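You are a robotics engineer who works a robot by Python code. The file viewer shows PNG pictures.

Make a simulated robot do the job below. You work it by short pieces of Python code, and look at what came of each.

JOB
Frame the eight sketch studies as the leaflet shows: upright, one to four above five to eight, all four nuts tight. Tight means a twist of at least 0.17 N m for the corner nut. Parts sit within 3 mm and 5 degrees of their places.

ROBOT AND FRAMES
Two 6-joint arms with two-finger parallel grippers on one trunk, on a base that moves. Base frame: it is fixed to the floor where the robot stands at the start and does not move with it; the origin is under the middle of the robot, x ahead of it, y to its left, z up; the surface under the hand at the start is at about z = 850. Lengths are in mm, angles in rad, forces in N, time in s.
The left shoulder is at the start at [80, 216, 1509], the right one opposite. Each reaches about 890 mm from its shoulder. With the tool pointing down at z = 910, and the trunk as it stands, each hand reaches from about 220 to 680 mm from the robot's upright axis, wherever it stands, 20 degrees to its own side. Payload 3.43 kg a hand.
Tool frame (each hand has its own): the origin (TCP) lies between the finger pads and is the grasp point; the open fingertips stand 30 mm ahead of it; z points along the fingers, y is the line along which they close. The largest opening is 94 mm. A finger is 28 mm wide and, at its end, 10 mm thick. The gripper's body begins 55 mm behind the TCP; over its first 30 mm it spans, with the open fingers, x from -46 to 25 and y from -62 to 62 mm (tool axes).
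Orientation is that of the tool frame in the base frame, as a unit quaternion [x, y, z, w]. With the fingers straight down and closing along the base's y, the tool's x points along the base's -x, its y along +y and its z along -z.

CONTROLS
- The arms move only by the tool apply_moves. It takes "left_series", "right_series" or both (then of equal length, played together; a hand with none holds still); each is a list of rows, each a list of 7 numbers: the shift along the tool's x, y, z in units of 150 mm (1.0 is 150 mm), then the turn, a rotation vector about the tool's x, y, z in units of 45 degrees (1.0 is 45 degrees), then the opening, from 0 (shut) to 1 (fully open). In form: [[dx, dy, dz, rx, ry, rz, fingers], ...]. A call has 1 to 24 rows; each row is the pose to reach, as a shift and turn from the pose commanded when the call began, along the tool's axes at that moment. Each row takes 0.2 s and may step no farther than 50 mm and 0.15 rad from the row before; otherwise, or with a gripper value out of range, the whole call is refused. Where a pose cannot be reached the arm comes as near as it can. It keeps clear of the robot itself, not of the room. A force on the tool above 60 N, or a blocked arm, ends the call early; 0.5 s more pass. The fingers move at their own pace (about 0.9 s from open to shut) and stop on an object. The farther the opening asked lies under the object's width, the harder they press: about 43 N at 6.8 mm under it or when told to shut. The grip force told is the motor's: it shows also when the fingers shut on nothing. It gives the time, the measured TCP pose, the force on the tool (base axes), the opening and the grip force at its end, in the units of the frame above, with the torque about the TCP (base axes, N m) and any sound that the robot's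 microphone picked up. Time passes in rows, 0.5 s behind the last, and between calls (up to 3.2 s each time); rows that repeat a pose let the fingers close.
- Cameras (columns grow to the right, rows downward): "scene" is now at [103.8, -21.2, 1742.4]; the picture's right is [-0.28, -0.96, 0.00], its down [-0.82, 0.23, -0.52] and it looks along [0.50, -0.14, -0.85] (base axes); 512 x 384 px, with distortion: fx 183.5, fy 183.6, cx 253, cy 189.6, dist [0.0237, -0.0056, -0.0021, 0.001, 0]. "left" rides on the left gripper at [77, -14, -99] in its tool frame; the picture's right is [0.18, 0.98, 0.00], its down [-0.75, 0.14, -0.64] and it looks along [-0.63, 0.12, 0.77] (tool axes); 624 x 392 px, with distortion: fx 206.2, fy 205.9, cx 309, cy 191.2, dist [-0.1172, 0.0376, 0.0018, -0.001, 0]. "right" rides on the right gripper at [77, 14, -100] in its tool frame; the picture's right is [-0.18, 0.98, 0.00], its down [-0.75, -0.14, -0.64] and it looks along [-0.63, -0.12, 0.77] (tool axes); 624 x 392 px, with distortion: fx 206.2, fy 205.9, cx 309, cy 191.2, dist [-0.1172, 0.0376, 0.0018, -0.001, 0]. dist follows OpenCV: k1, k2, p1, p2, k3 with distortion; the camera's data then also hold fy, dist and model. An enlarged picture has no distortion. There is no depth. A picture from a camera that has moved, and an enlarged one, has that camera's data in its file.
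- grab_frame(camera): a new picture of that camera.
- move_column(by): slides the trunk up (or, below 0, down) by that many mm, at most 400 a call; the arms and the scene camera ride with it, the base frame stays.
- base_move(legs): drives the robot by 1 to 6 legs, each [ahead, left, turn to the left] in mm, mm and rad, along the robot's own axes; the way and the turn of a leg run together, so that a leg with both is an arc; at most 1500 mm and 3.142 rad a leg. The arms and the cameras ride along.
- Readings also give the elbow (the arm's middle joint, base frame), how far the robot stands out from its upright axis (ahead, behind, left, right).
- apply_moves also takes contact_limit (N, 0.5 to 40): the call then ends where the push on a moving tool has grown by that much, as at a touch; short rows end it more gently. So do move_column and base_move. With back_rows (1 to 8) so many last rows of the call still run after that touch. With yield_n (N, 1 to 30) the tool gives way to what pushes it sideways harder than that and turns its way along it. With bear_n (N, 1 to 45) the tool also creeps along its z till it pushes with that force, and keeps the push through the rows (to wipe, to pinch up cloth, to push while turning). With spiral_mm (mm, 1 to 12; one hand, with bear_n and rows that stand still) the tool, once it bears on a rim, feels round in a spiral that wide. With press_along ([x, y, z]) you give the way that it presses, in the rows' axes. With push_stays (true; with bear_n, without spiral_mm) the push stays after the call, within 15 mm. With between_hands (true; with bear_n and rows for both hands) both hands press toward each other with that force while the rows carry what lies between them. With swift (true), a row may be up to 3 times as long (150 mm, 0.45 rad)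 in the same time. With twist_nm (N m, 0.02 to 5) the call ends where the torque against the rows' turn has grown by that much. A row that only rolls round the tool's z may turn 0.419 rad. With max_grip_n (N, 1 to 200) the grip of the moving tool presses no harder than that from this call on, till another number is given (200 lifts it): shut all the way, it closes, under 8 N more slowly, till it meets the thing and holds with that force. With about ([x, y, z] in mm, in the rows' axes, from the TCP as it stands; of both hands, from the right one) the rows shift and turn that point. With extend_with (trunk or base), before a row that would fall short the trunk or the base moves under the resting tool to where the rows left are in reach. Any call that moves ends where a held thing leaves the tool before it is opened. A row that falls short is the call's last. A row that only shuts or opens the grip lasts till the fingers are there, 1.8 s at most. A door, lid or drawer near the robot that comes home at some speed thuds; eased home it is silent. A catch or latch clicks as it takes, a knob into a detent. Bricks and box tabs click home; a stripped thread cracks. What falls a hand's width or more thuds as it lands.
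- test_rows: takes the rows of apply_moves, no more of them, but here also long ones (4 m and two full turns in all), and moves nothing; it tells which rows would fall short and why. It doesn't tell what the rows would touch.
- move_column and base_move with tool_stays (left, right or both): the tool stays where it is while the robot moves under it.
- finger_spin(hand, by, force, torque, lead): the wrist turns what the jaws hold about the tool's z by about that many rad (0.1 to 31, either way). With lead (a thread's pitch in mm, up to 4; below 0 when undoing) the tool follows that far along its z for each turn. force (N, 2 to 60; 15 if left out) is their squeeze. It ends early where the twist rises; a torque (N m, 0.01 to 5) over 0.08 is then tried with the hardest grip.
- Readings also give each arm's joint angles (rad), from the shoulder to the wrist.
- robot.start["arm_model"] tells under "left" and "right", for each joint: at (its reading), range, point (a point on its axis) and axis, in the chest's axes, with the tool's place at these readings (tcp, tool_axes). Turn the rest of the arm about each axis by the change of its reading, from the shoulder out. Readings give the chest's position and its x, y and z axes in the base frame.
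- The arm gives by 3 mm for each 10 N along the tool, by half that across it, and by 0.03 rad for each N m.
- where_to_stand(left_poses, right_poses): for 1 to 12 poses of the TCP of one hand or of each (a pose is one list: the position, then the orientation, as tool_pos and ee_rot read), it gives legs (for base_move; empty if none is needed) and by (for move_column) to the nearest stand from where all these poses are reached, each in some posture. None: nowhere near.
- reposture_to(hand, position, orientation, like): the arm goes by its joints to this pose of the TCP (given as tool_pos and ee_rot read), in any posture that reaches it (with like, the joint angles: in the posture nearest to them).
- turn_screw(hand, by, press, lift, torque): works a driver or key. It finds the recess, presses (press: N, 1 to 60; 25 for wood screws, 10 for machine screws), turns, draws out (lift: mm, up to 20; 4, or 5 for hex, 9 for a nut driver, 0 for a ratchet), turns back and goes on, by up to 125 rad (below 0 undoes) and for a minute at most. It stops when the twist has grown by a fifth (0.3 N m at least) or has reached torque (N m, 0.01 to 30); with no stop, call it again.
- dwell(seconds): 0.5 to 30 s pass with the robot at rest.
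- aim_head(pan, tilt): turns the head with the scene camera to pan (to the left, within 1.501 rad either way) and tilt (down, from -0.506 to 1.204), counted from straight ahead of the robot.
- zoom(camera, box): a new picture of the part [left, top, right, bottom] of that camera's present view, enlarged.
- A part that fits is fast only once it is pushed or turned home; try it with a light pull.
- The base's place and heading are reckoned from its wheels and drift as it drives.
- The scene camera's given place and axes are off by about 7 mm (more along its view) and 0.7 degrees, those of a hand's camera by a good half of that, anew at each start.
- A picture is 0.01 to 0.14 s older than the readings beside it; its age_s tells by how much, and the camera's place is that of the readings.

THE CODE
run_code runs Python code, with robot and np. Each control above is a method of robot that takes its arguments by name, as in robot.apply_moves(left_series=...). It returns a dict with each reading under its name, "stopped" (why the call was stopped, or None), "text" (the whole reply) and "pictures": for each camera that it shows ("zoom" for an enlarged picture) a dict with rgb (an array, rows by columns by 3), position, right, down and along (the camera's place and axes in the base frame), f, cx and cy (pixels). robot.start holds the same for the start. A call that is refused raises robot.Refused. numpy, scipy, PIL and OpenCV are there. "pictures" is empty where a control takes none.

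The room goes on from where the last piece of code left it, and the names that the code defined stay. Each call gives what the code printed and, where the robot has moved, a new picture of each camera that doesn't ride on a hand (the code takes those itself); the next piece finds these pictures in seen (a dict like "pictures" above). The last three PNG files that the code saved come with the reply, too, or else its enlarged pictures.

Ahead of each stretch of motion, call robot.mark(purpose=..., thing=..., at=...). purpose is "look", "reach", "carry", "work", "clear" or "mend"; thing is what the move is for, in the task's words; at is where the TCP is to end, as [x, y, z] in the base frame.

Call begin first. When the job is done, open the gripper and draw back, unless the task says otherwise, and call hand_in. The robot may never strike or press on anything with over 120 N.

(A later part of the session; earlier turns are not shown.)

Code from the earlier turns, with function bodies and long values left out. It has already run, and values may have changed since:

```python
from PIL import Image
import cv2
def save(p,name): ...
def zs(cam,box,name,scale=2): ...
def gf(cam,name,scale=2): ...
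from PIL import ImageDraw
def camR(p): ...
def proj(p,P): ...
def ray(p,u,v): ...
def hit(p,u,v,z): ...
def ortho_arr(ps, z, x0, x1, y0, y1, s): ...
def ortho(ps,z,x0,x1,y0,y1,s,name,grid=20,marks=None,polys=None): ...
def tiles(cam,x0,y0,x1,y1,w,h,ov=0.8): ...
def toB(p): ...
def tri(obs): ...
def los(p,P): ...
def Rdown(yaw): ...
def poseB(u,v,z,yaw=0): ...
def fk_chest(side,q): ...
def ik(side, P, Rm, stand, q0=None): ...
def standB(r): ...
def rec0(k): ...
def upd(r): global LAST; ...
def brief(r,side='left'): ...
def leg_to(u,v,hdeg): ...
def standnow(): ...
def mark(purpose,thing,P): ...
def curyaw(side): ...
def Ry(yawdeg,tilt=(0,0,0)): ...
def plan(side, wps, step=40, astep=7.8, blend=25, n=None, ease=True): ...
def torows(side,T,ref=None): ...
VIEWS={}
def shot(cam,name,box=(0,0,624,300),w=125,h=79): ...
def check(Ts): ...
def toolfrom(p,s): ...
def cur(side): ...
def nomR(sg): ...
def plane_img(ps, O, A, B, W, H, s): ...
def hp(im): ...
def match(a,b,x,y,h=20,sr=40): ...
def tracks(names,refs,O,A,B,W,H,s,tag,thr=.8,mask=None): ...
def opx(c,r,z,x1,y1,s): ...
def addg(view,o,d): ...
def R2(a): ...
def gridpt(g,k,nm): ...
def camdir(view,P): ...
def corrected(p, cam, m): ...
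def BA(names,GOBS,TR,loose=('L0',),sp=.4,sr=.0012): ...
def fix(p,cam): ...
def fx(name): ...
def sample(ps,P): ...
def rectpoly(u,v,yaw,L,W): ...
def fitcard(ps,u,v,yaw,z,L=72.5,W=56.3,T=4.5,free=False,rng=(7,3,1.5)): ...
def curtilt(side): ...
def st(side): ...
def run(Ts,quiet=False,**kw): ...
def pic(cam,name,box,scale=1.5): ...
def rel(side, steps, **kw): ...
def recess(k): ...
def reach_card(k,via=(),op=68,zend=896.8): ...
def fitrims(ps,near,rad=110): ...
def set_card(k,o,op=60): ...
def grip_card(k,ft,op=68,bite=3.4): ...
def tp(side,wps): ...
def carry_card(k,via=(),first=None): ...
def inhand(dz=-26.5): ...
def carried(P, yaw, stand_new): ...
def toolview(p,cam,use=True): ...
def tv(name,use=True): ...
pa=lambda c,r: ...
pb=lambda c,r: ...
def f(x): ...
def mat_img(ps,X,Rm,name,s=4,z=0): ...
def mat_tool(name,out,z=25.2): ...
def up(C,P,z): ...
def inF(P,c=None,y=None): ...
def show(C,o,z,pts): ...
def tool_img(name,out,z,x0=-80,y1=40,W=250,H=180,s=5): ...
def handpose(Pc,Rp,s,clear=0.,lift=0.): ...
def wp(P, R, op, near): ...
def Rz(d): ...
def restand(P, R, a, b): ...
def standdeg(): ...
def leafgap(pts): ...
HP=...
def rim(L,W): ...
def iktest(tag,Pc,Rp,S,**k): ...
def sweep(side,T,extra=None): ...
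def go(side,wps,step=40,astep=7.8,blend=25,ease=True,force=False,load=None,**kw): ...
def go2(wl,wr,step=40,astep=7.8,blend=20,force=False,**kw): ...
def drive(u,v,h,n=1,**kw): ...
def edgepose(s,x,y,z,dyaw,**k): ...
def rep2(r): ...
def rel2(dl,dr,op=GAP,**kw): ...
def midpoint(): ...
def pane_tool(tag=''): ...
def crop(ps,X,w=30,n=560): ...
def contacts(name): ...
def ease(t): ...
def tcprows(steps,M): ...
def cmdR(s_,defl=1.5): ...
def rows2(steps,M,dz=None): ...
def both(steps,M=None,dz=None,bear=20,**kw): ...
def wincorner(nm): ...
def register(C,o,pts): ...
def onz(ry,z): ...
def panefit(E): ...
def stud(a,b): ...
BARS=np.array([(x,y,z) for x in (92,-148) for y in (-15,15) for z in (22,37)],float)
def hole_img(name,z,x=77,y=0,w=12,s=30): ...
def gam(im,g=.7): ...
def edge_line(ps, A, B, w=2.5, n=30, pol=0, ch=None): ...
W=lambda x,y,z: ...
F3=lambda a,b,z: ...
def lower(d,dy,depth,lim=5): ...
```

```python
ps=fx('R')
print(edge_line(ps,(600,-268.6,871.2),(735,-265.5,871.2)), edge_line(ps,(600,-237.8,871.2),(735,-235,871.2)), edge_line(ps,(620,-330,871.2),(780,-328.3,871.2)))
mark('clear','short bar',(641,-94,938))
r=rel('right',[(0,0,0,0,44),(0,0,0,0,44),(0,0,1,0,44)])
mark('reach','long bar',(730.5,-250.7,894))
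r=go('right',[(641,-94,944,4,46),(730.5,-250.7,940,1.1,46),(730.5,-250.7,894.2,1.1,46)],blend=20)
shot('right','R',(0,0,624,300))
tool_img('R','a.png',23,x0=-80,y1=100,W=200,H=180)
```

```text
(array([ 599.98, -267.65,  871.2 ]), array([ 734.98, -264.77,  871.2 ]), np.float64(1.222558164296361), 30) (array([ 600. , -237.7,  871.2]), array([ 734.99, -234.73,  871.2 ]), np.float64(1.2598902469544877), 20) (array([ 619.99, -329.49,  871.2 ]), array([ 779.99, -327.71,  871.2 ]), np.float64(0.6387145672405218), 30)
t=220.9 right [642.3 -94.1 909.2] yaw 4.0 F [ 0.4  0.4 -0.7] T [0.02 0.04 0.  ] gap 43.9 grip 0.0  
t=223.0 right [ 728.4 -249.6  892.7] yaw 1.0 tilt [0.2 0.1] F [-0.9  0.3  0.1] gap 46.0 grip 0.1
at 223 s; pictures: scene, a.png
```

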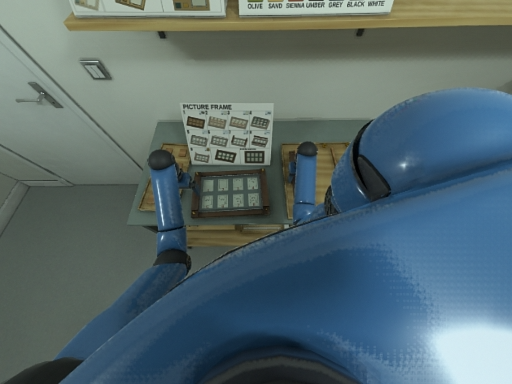

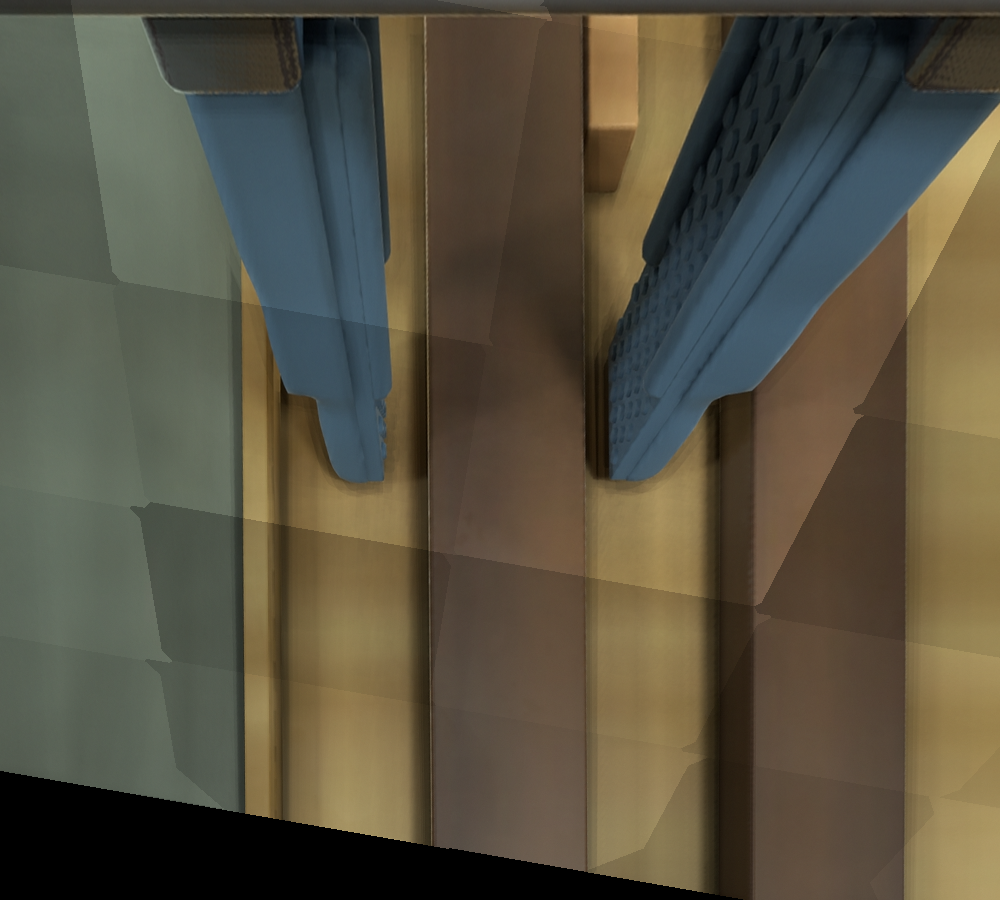

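```python
r=rel('right',[(1,-1.0,0.5,0.1,38),(1,-1.0,0.5,0.1,0)]+[(1,-1.0,0.5,0.1,0)]*3)
shot('left','L0',(0,0,624,300))
shot('scene','S0',(180,135,345,230),60,45)
shot('right','R',(0,0,624,300))
ortho(fx('L0'),898,500,820,-140,300,2.6,'a.png',marks=[stud(a,b) for a in (1,-1) for b in (1,-1)])
ortho(VIEWS['S0']['ps'],881,500,940,-340,300,1.9,'b.png')
print(BARS)
```

```text
t=224.2 right [ 729.6 -249.7  894.7] yaw 1.0 F [ 0.5 -0.1  0.2] T [ 0.01  0.01 -0.01] gap 30.0 grip 43.0  
[[  92.  -15.   22.]
 [  92.  -15.   37.]
 [  92.   15.   22.]
 [  92.   15.   37.]
 [-148.  -15.   22.]
 [-148.  -15.   37.]
 [-148.   15.   22.]
 [-148.   15.   37.]]
at 224 s; pictures: scene, a.png, b.png
```

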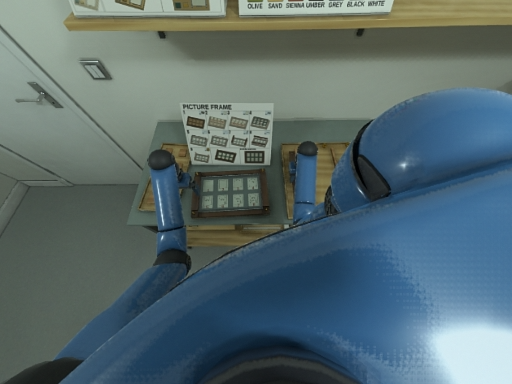

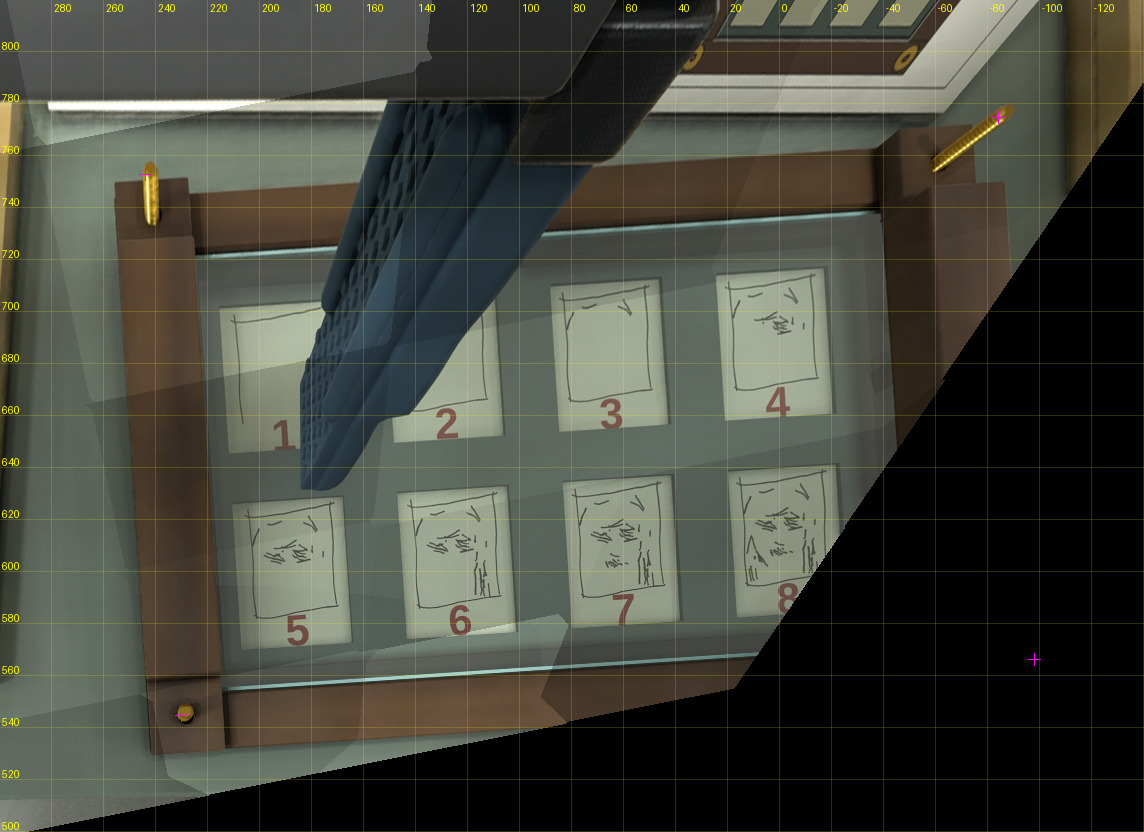

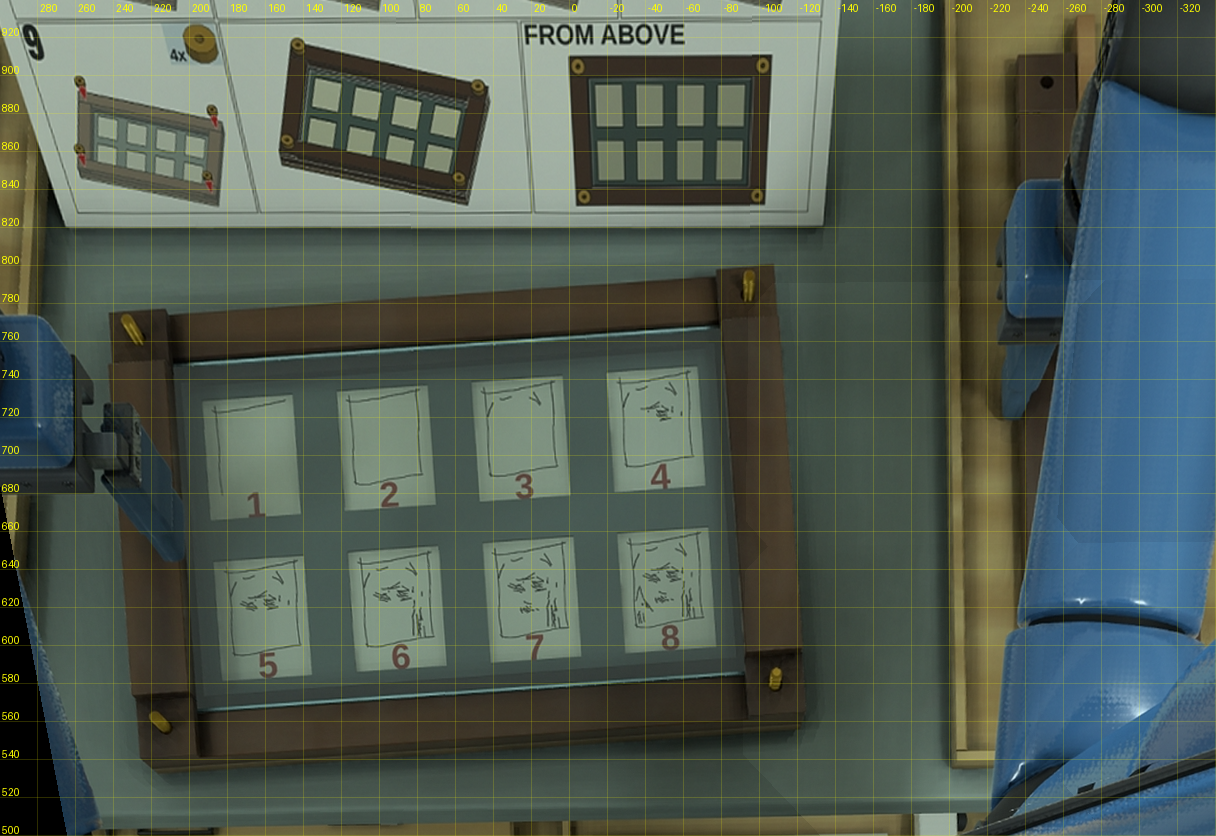

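```python
LB=np.array([[x,y,z] for x in (-181,-90,0,90,181) for y in (-16,16) for z in (22,38)],float)
c=(stud(1,1)+stud(1,-1))/2; print(c)
W=[(729.6,-249.7,950,1.0,0),(700,-130,950,45,0),(c[0]-8,c[1]-10,950,90,0),(c[0],c[1],948,93.9,0),(c[0],c[1],934,93.9,0)]
T=plan('right',W,40,7.8,25); print(len(T),check({'right':T}),sweep('right',T,LB))
# nearest the bar comes to the left fingers
PL,RL=cur('left'); tips=PL+np.array([[x,y,30] for x in (-14,14) for y in (-57,-47,47,57)])@RL.T
print(min(np.linalg.norm((k[:3]+LB@Ry(k[3],k[5:8]).T)[:,None]-tips[None],axis=2).min() for k in T))
mark('carry','long bar',(c[0],c[1],934))
r=go('right',W,load=LB)
shot('right','R',(0,0,624,300)); shot('left','L1',(0,0,624,300)); shot('scene','S1',(180,135,345,230),60,45)
tool_img('R','a.png',23.5,x0=-80,y1=100,W=200,H=180)
ortho(fx('L1'),910.5,700,820,-140,300,2.8,'b.png')
ortho(VIEWS['S1']['ps'],910.5,700,820,-140,300,2.8,'c.png')
```

```text
[763.77  79.72]
15 every row is in reach 0.0
122.16402746538894
Traceback (most recent call last):
  File "code102", line 9, in <module>
    r=go('right',W,load=LB)
  File "code69", line 11, in go
    if (t!='every row is in reach' or g<20) and not force: raise RuntimeError(t+' leaflet gap %.0f'%g)
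                                                           ^^^^^^^^^^^^^^^^^^^^^^^^^^^^^^^^^^^^^^^^^^^
RuntimeError: every row is in reach leaflet gap 0
at 224 s; pictures: scene
```

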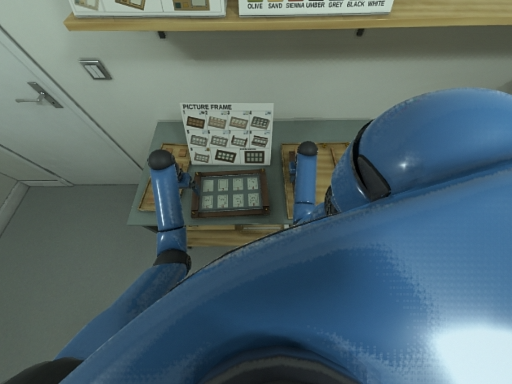

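```python
print(HP)
for k in T:
    R=Ry(k[3],k[5:8]); print(k[:4].round(0), round(leafgap(k[:3]+HP@R.T)), round(leafgap(k[:3]+LB@R.T)), (k[:3]+LB@R.T)[0].round(0))
```

```text
[[ -14.  -45.   30.]
 [ -14.   45.   30.]
 [  14.  -45.   30.]
 [  14.   45.   30.]
 [ -46.  -62.  -55.]
 [ -46.   62.  -55.]
 [  25.  -62.  -55.]
 [  25.   62.  -55.]
 [ -50.  -62. -110.]
 [ -50.   62. -110.]
 [ 105.  -62. -110.]
 [ 105.   62. -110.]
 [ -55.  -55. -205.]
 [ -55.   55. -205.]
 [  55.  -55. -205.]
 [  55.   55. -205.]]
[ 730. -250.  914.    1.] 116 103 [ 911. -263.  891.]
[ 727. -241.  946.    4.] 129 83 [ 909. -243.  924.]
[ 722. -221.  950.   12.] 130 41 [ 903. -200.  928.]
[ 718. -201.  950.   19.] 133 0 [ 894. -157.  928.]
[ 713. -181.  950.   26.] 138 0 [ 882. -115.  928.]
[ 708. -161.  950.   34.] 124 2 [867. -74. 928.]
[ 704. -140.  950.   41.] 114 16 [851. -34. 928.]
[ 705. -115.  950.   48.] 105 27 [837.  10. 928.]
[713. -83. 950.  56.] 96 34 [829.  58. 928.]
[722. -50. 950.  63.] 87 42 [819. 104. 928.]
[731. -18. 950.  70.] 79 51 [807. 147. 928.]
[740.  15. 950.  78.] 72 61 [795. 188. 928.]
[750.  47. 950.  85.] 65 72 [781. 226. 928.]
[761.  76. 949.  92.] 56 70 [769. 257. 927.]
[764.  80. 934.  94.] 45 54 [767. 261. 912.]
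at 224 s; pictures: none, as the robot has not moved
```

```python
W=[(729.6,-249.7,948,1.0,0),(655,-215,950,22,0),(665,-90,950,60,0),(c[0]-12,c[1]-12,950,91,0),(c[0],c[1],947,93.9,0),(c[0],c[1],934,93.9,0)]
T=plan('right',W,40,7.8,25)
for k in T:
    R=Ry(k[3],k[5:8]); print(k[:4].round(0), round(leafgap(k[:3]+HP@R.T)), round(leafgap(k[:3]+LB@R.T)))
assert sweep('right',T,LB)>40
mark('carry','long bar',(c[0],c[1],934))
r=go('right',W,load=LB)
shot('right','R',(0,0,624,300)); shot('left','L1',(0,0,624,300)); shot('scene','S1',(180,135,345,230),60,45)
tool_img('R','a.png',23.5,x0=-80,y1=100,W=200,H=180)
ortho(fx('L1'),910.5,700,820,-140,300,2.8,'b.png')
ortho(VIEWS['S1']['ps'],910.5,700,820,-140,300,2.8,'c.png')
```

```text
[ 730. -250.  914.    1.] 116 103
[ 717. -244.  947.    5.] 138 86
[ 690. -231.  949.   12.] 158 50
[ 666. -217.  950.   20.] 178 34
[ 657. -197.  950.   27.] 183 37
[ 658. -172.  950.   35.] 164 44
[ 660. -147.  950.   43.] 148 54
[ 662. -122.  950.   50.] 139 65
[666. -95. 950.  58.] 134 77
[680. -62. 950.  65.] 121 82
[699. -28. 950.  72.] 106 82
[718.   6. 950.  79.] 90 83
[737.  41. 950.  86.] 76 84
[758.  74. 949.  92.] 58 71
[764.  80. 934.  94.] 45 54
Traceback (most recent call last):
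  File "code104", line 5, in <module>
    assert sweep('right',T,LB)>40
           ^^^^^^^^^^^^^^^^^^^^^^
AssertionError
at 224 s; pictures: none, as the robot has not moved
```

```python
W=[(729.6,-249.7,948,1.0,0),(645,-228,950,18,0),(660,-95,950,60,0),(c[0]-12,c[1]-12,950,91,0),(c[0],c[1],947,93.9,0),(c[0],c[1],934,93.9,0)]
T=plan('right',W,40,7.8,25)
print([round(leafgap(k[:3]+LB@Ry(k[3],k[5:8]).T)) for k in T])
assert sweep('right',T,LB)>40
mark('carry','long bar',(c[0],c[1],934))
r=go('right',W,load=LB)
shot('right','R',(0,0,624,300)); shot('left','L1',(0,0,624,300)); shot('scene','S1',(180,135,345,230),60,45)
tool_img('R','a.png',23.5,x0=-80,y1=100,W=200,H=180)
ortho(fx('L1'),910.5,700,820,-140,300,2.8,'b.png')
ortho(VIEWS['S1']['ps'],910.5,700,820,-140,300,2.8,'c.png')
```

```text
[103, 89, 58, 48, 44, 50, 59, 70, 82, 85, 84, 84, 85, 72, 54]
t=227.7 right [764.   78.7 933.4] yaw 93.9 tilt [ 0.1 -0.3] F [-0.1 -0.3 -1.2] gap 30.0 grip 42.4
at 228 s; pictures: scene, a.png, b.png, c.png
```

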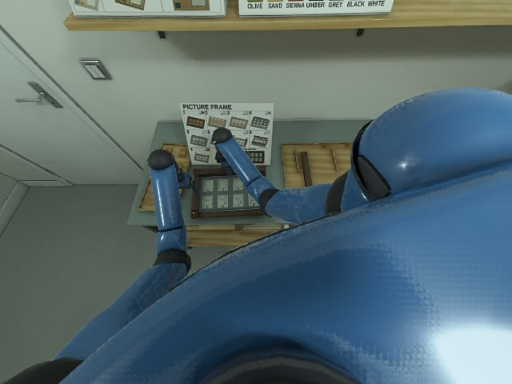

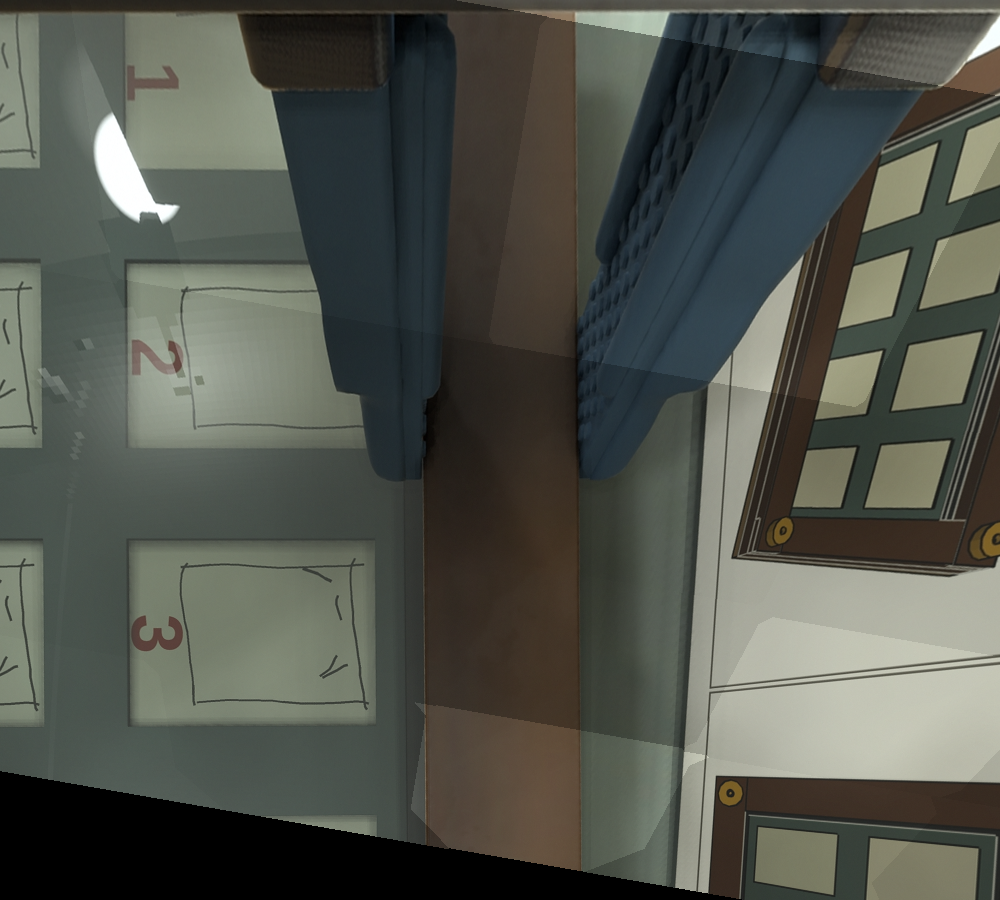

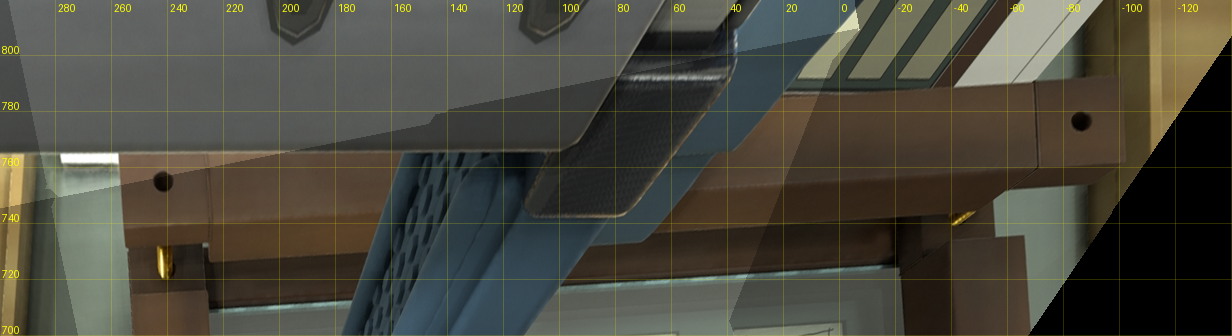

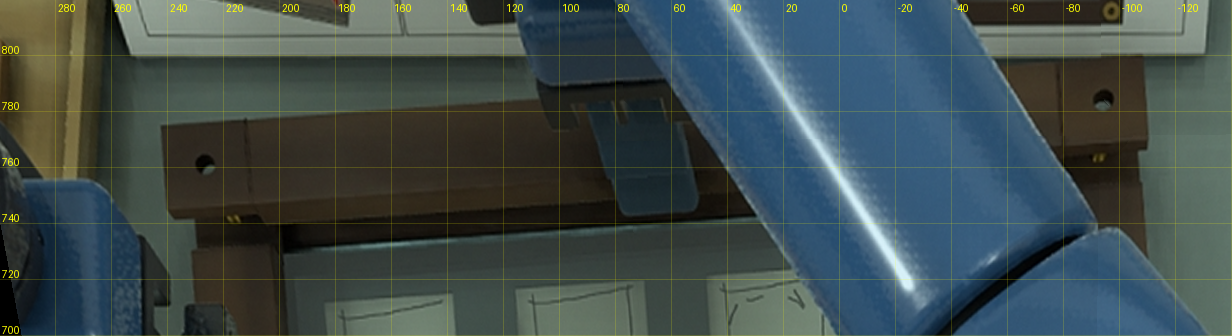

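```python
def PS(n): return VIEWS[n]['ps'] if VIEWS[n]['cam']=='scene' else fx(n)
for n in ('L0','L1','S0','S1'): print(n,PS(n)[0]['position'].round(2))
def patch(n,z,u,v,w=16,s=16):
    a=ortho_arr(PS(n),z,u-w,u+w,v-w,v+w,s).astype(float); hi=np.percentile(a,99.5); return (np.clip(a/hi,0,1)**.7*255).astype(np.uint8)
def sheet(items,file,w=16,s=16,cols=2):
    ims=[]
    for n,z,u,v in items:
        im=Image.fromarray(patch(n,z,u,v,w,s)); d=ImageDraw.Draw(im,'RGBA')
        for k in range(-w+1,w):
            if k%4==0:
                x=(w-k)*s-.5; d.line([x,0,x,2*w*s],fill=(0,255,255,60)); d.line([0,x,2*w*s,x],fill=(0,255,255,60)); d.text((x+2,2),'%g'%(v+k),fill=(0,255,255)); d.text((2,x-11),'%g'%(u+k),fill=(0,255,255))
        d.text((2*w*s-60,2*w*s-14),'%s z%g'%(n,z),fill=(255,255,255)); ims.append(np.array(im))
    rows=[np.hstack(ims[i:i+cols]) for i in range(0,len(ims),cols)]
    Image.fromarray(np.vstack(rows)).save(file)
sheet([('L0',898,752,242),('L1',910.5,752,242),('L0',898,774,-84),('L1',910.5,774,-84)],'a.png')
sheet([('S0',898,760,226),('S1',910.5,760,226),('S0',898,784,-94),('S1',910.5,784,-94)],'b.png')
# drift of each camera between the two shots, from the sketches
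for a,b in (('L0','L1'),('S0','S1')):
    A=cv2.cvtColor(ortho_arr(PS(a),868,570,630,90,210,5),cv2.COLOR_RGB2GRAY).astype(np.float32); B=cv2.cvtColor(ortho_arr(PS(b),868,570,630,90,210,5),cv2.COLOR_RGB2GRAY).astype(np.float32)
    (dx,dy),q=cv2.phaseCorrelate(A,B); print(a,b,'du',-dy/5,'dv',-dx/5,q)
```

```text
L0 [ 533.    235.26 1088.5 ]
L1 [ 533.08  234.97 1088.8 ]
S0 [ 285.1   -52.05 1657.8 ]
S1 [ 285.01  -52.49 1657.8 ]
L0 L1 du -0.1759122643680257 dv -0.2225674525309728 1.1136157484266493
S0 S1 du -0.061227800171167246 dv -0.0882336120848322 0.8307833667331271
at 228 s; pictures: a.png, b.png
```

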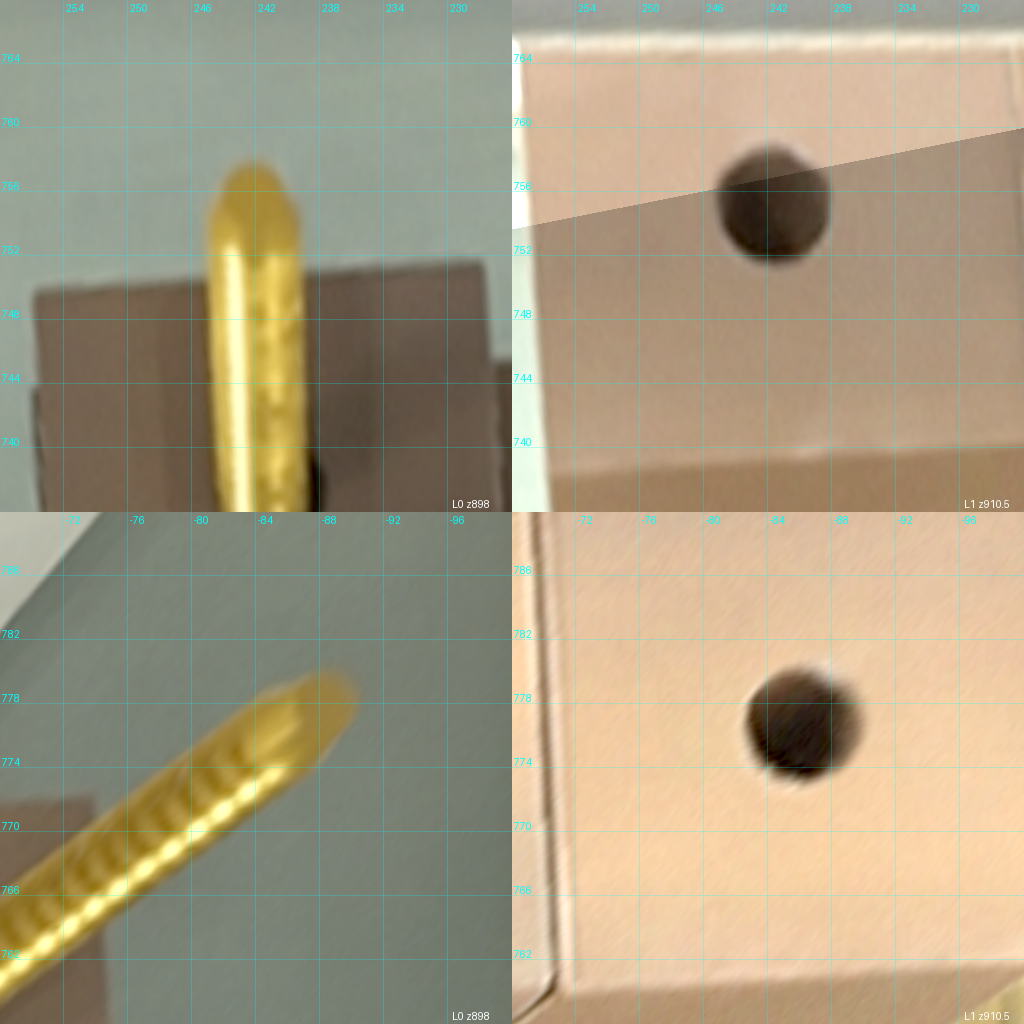

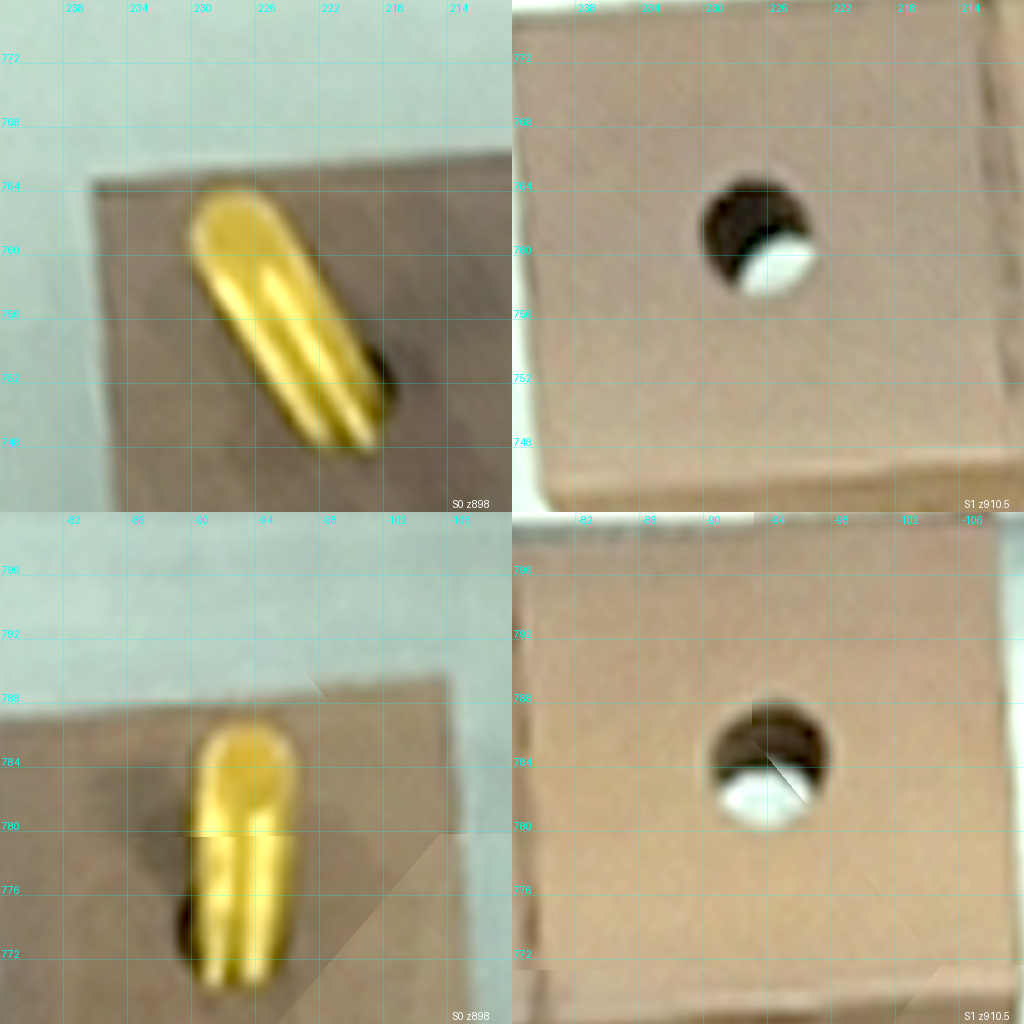

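```python
mark('carry','long bar',(763.7,79.1,910))
r=lower((-0.3,0.4),-0.1,23.5,lim=5)
shot('left','L1',(0,0,624,300))
gf('left','l.png')
```

```text
t=229.8 right [764.2  78.9 920.7] yaw 93.7 F [-0.1  2.3 -1.1] T [ 0.03  0.02 -0.11] gap 30.0 grip 43.1 stopped in row 8 (right hand): the force on the tool changed by as much as was asked; the commanded pose now lies on the row's line, as far along as the tool got ["stopped in row 8 (right hand): the force on the tool changed by as much as was asked; the commanded pose now lies on the row's line, as far along as the tool got"]
at 230 s; pictures: scene, l.png
```

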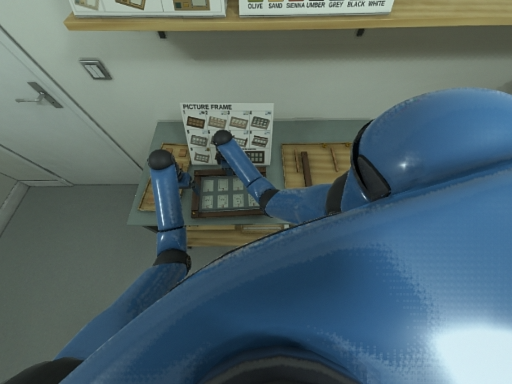

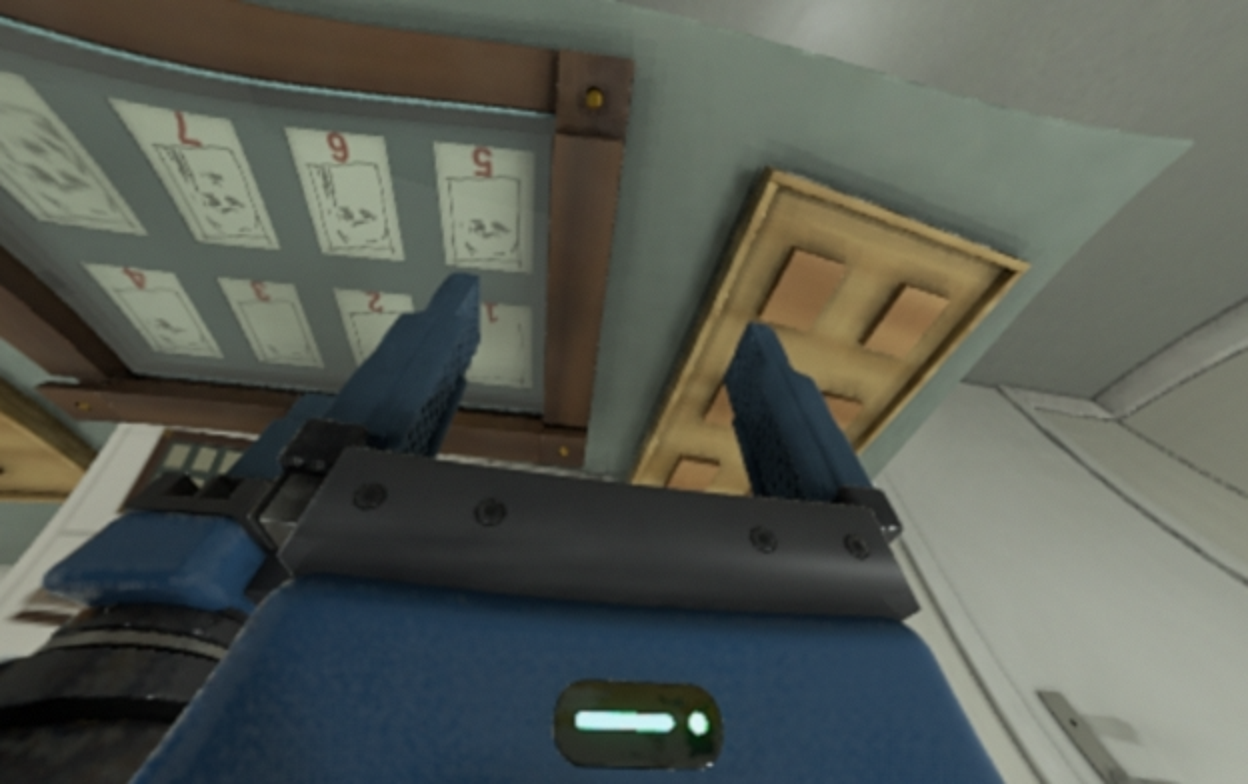

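```python
r=rel('right',[(0,.5,-z,-0.05,0) for z in (1,3,6,8.5,9.5,10.3,11)],contact_limit=7)
gf('left','l.png')
```

```text
t=231.4 right [764.2  78.8 915. ] yaw 93.8 F [-0.1  3.5  0.5] T [-0.26  0.02 -0.03] gap 30.0 grip 43.1 stopped in row 6 (right hand): the force on the tool changed by as much as was asked; the commanded pose now lies on the row's line, as far along as the tool got ["stopped in row 6 (right hand): the force on the tool changed by as much as was asked; the commanded pose now lies on the row's line, as far along as the tool got"]
at 231 s; pictures: scene, l.png
```

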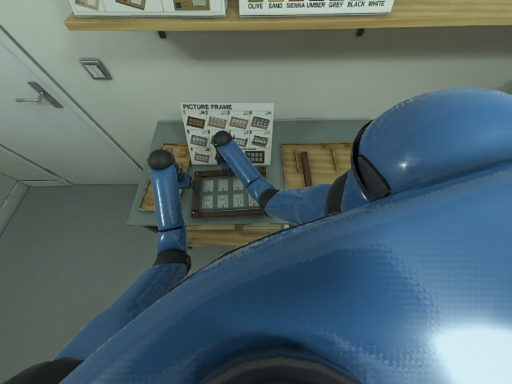

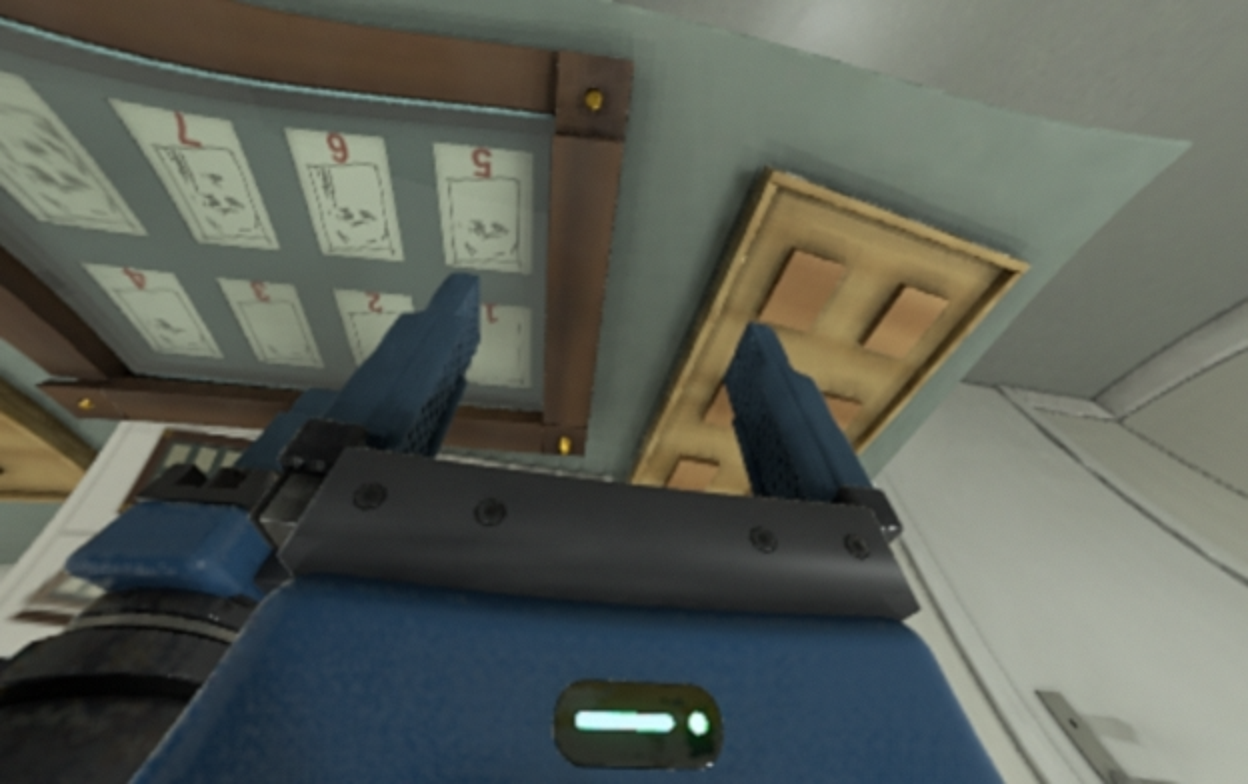

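```python
r=rel('right',[(0,1.0,-z,0,0) for z in (0,1,2.5,3.8,4.6,5.2)],contact_limit=8)
shot('left','L1',(0,0,624,300)); shot('scene','S1',(180,135,345,230),60,45)
sheet([('L1',888.5,752,236),('L1',888.5,770,-78),('S1',888.5,764,222),('S1',888.5,788,-90)],'a.png',w=32,s=8)
```

```text
t=233.0 right [764.2  78.9 915. ] yaw 93.8 F [ 0.5 -0.8  0.8] T [-0.04  0.04  0.01] gap 30.0 grip 42.8 stopped in row 6 (right hand): the force on the tool changed by as much as was asked; the commanded pose now lies on the row's line, as far along as the tool got ["stopped in row 6 (right hand): the force on the tool changed by as much as was asked; the commanded pose now lies on the row's line, as far along as the tool got"]
at 233 s; pictures: scene, a.png
```

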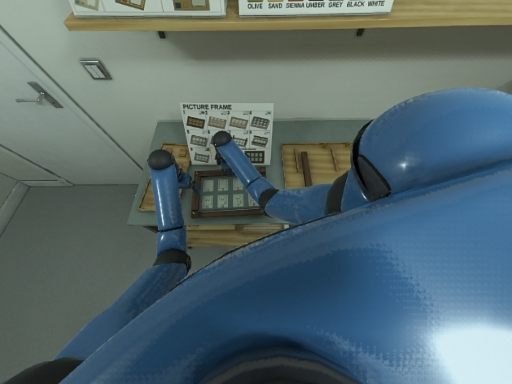

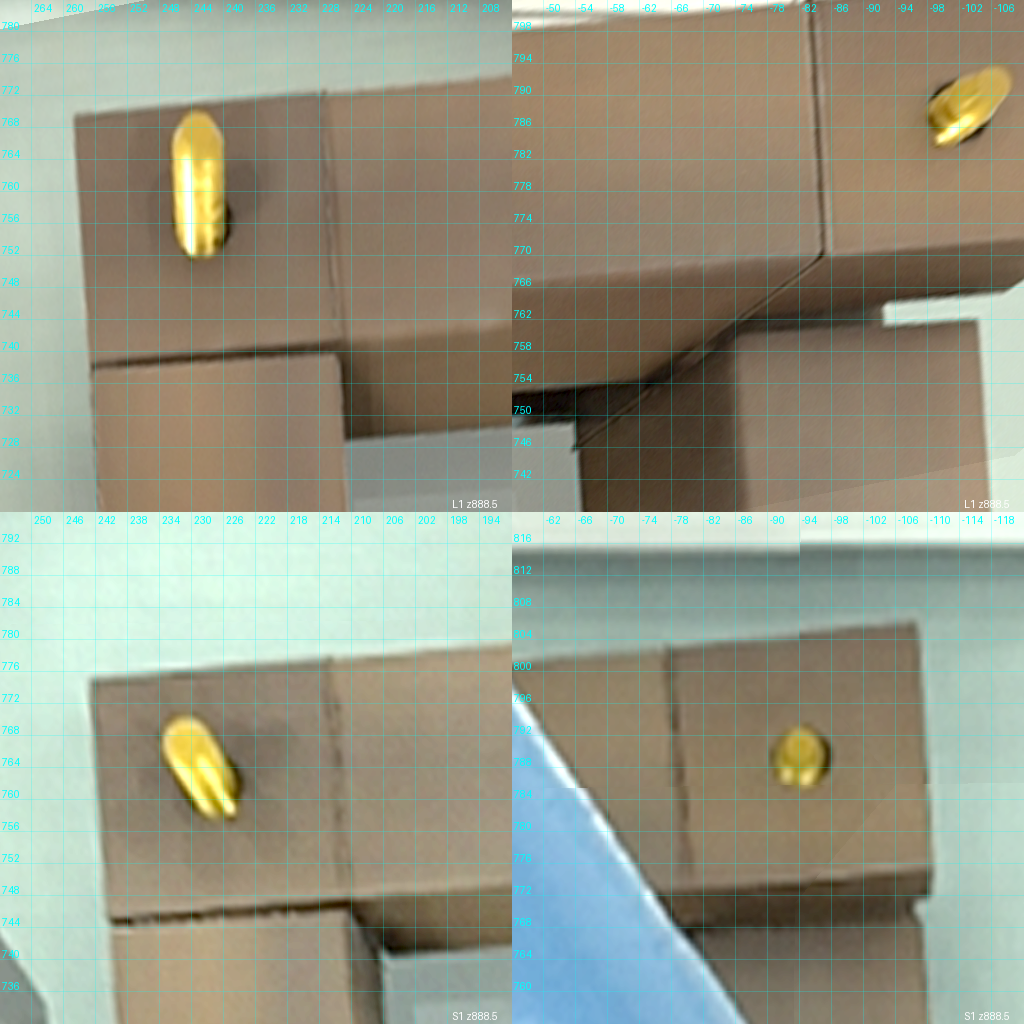

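```python
mark('work','long bar',(764,80.3,910.5))
r=rel('right',[(0,.7,.3,0,0),(0,1.4,.3,0,0),(0,1.6,.3,0,0)],contact_limit=8)
shot('left','L1',(0,0,624,300)); shot('scene','S1',(180,135,345,230),60,45)
sheet([('L1',888.5,752,236),('L1',888.5,770,-78),('S1',888.5,764,222),('S1',888.5,788,-90)],'a.png',w=32,s=8)
```

```text
t=233.8 right [762.8  80.5 915.4] yaw 93.8 F [-0.4 -1.4 -0.8] T [-0.01  0.02 -0.05] gap 30.0 grip 42.7
at 234 s; pictures: scene, a.png
```

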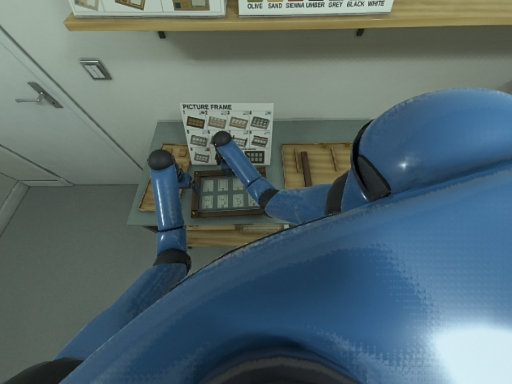

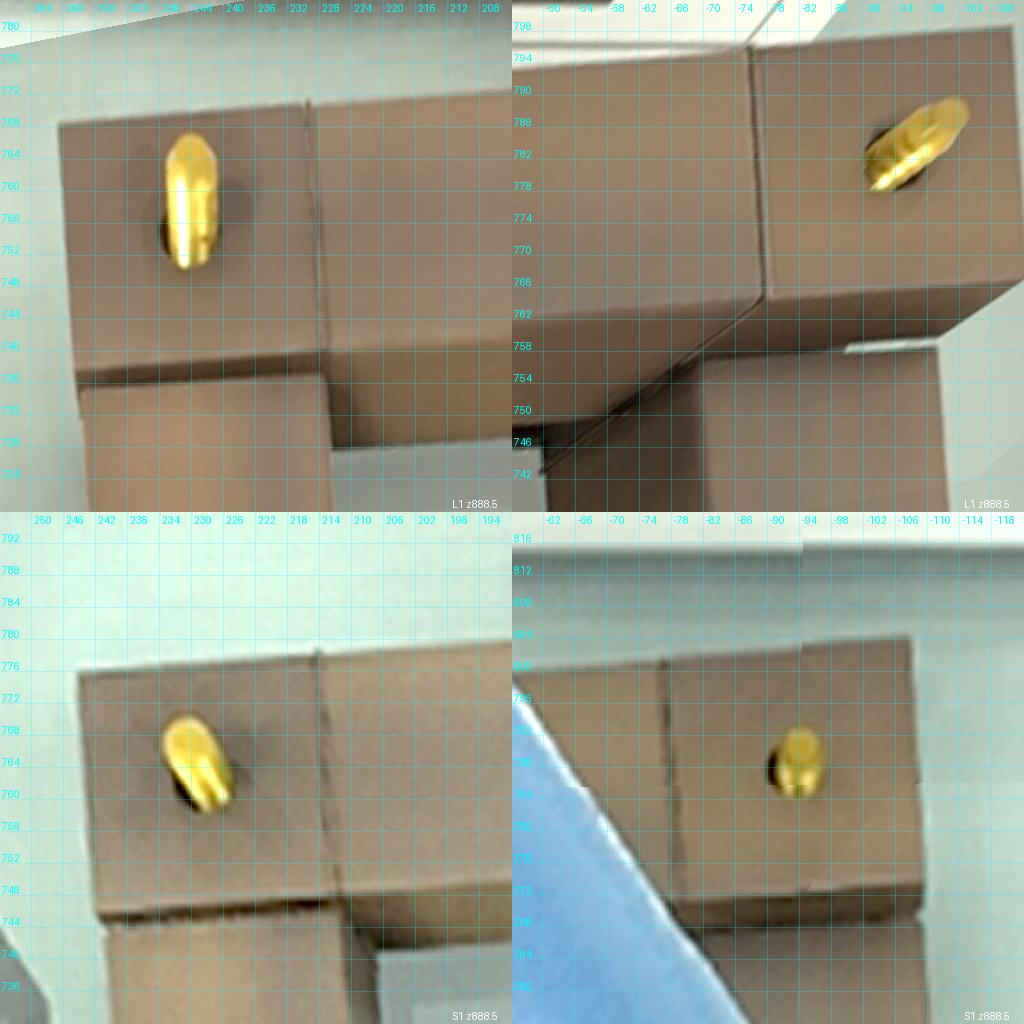

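```python
r=rel('right',[(0,-.2,-z,0,0) for z in (1,2.2,3.2,4.0,4.6,5.2)],contact_limit=6)
shot('left','L1',(0,0,624,300)); shot('scene','S1',(180,135,345,230),60,45)
sheet([('L1',888.5,752,236),('L1',888.5,770,-78),('S1',888.5,764,222),('S1',888.5,788,-90)],'a.png',w=32,s=8)
```

```text
t=235.6 right [764.7  80.  912. ] yaw 93.7 F [-0.  -3.3 -1.7] T [ 0.07 -0.02 -0.01] gap 30.0 grip 43.0 stopped in row 6 (right hand): the force on the tool changed by as much as was asked; the commanded pose now lies on the row's line, as far along as the tool got ["stopped in row 6 (right hand): the force on the tool changed by as much as was asked; the commanded pose now lies on the row's line, as far along as the tool got"]
at 236 s; pictures: scene, a.png
```

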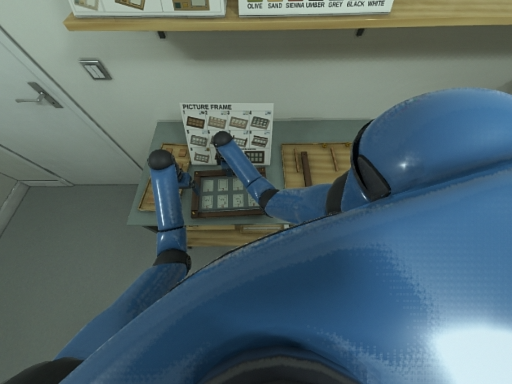

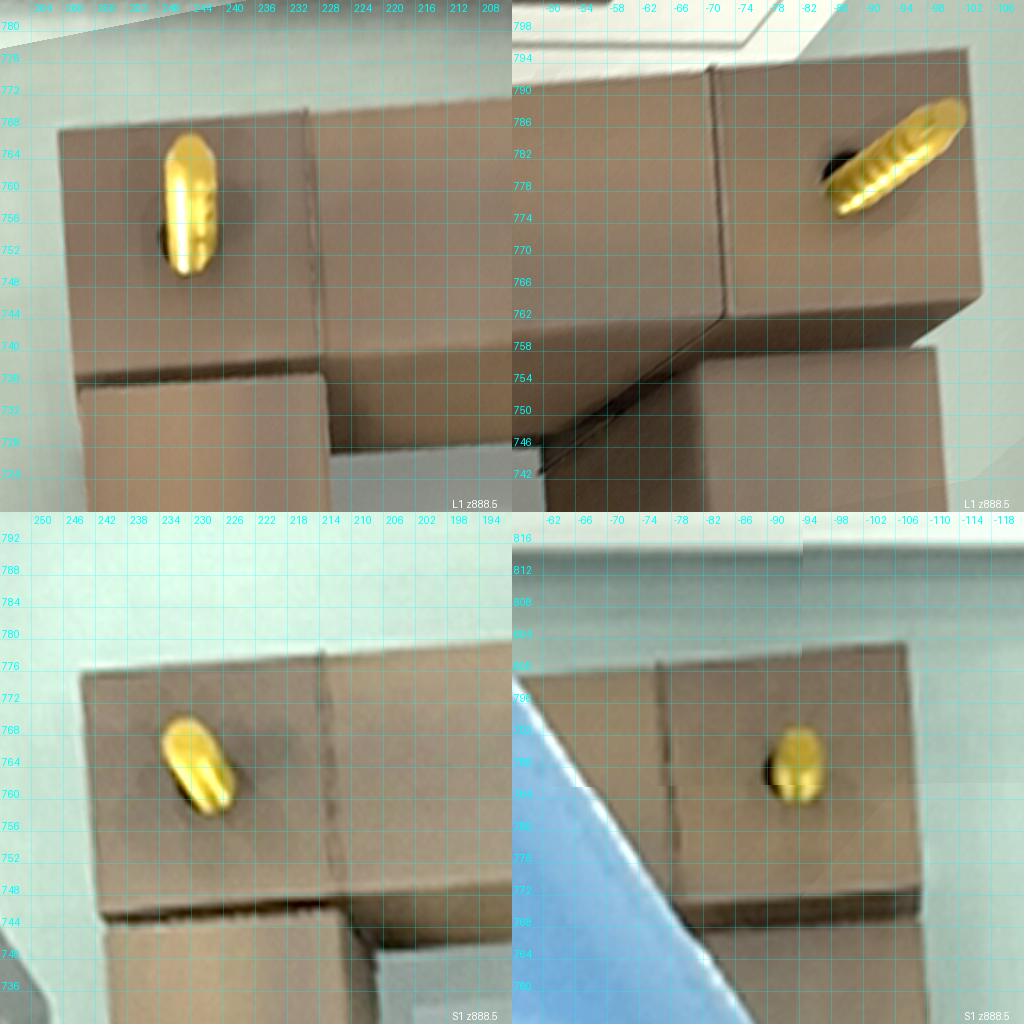

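```python
r=rel('right',[(0,-.6,-.8,0,0),(0,-.7,-1.7,0,0),(0,-.7,-1.9,0,44),(0,-.7,-1.9,0,44),(0,-.7,-1.9,0,44)])
shot('left','L1',(0,0,624,300)); shot('scene','S1',(180,135,345,230),60,45)
sheet([('L1',888.5,752,236),('L1',888.5,770,-78),('S1',888.5,764,222),('S1',888.5,788,-90)],'a.png',w=32,s=8)
ortho(VIEWS['S1']['ps'],881,500,940,-340,300,1.9,'b.png')
```

```text
t=237.0 right [763.8  79.7 911.1] yaw 93.7 F [ 0.   0.  -0.1] T [ 0.02  0.02 -0.03] gap 44.0 grip 0.0
at 237 s; pictures: scene, a.png, b.png
```

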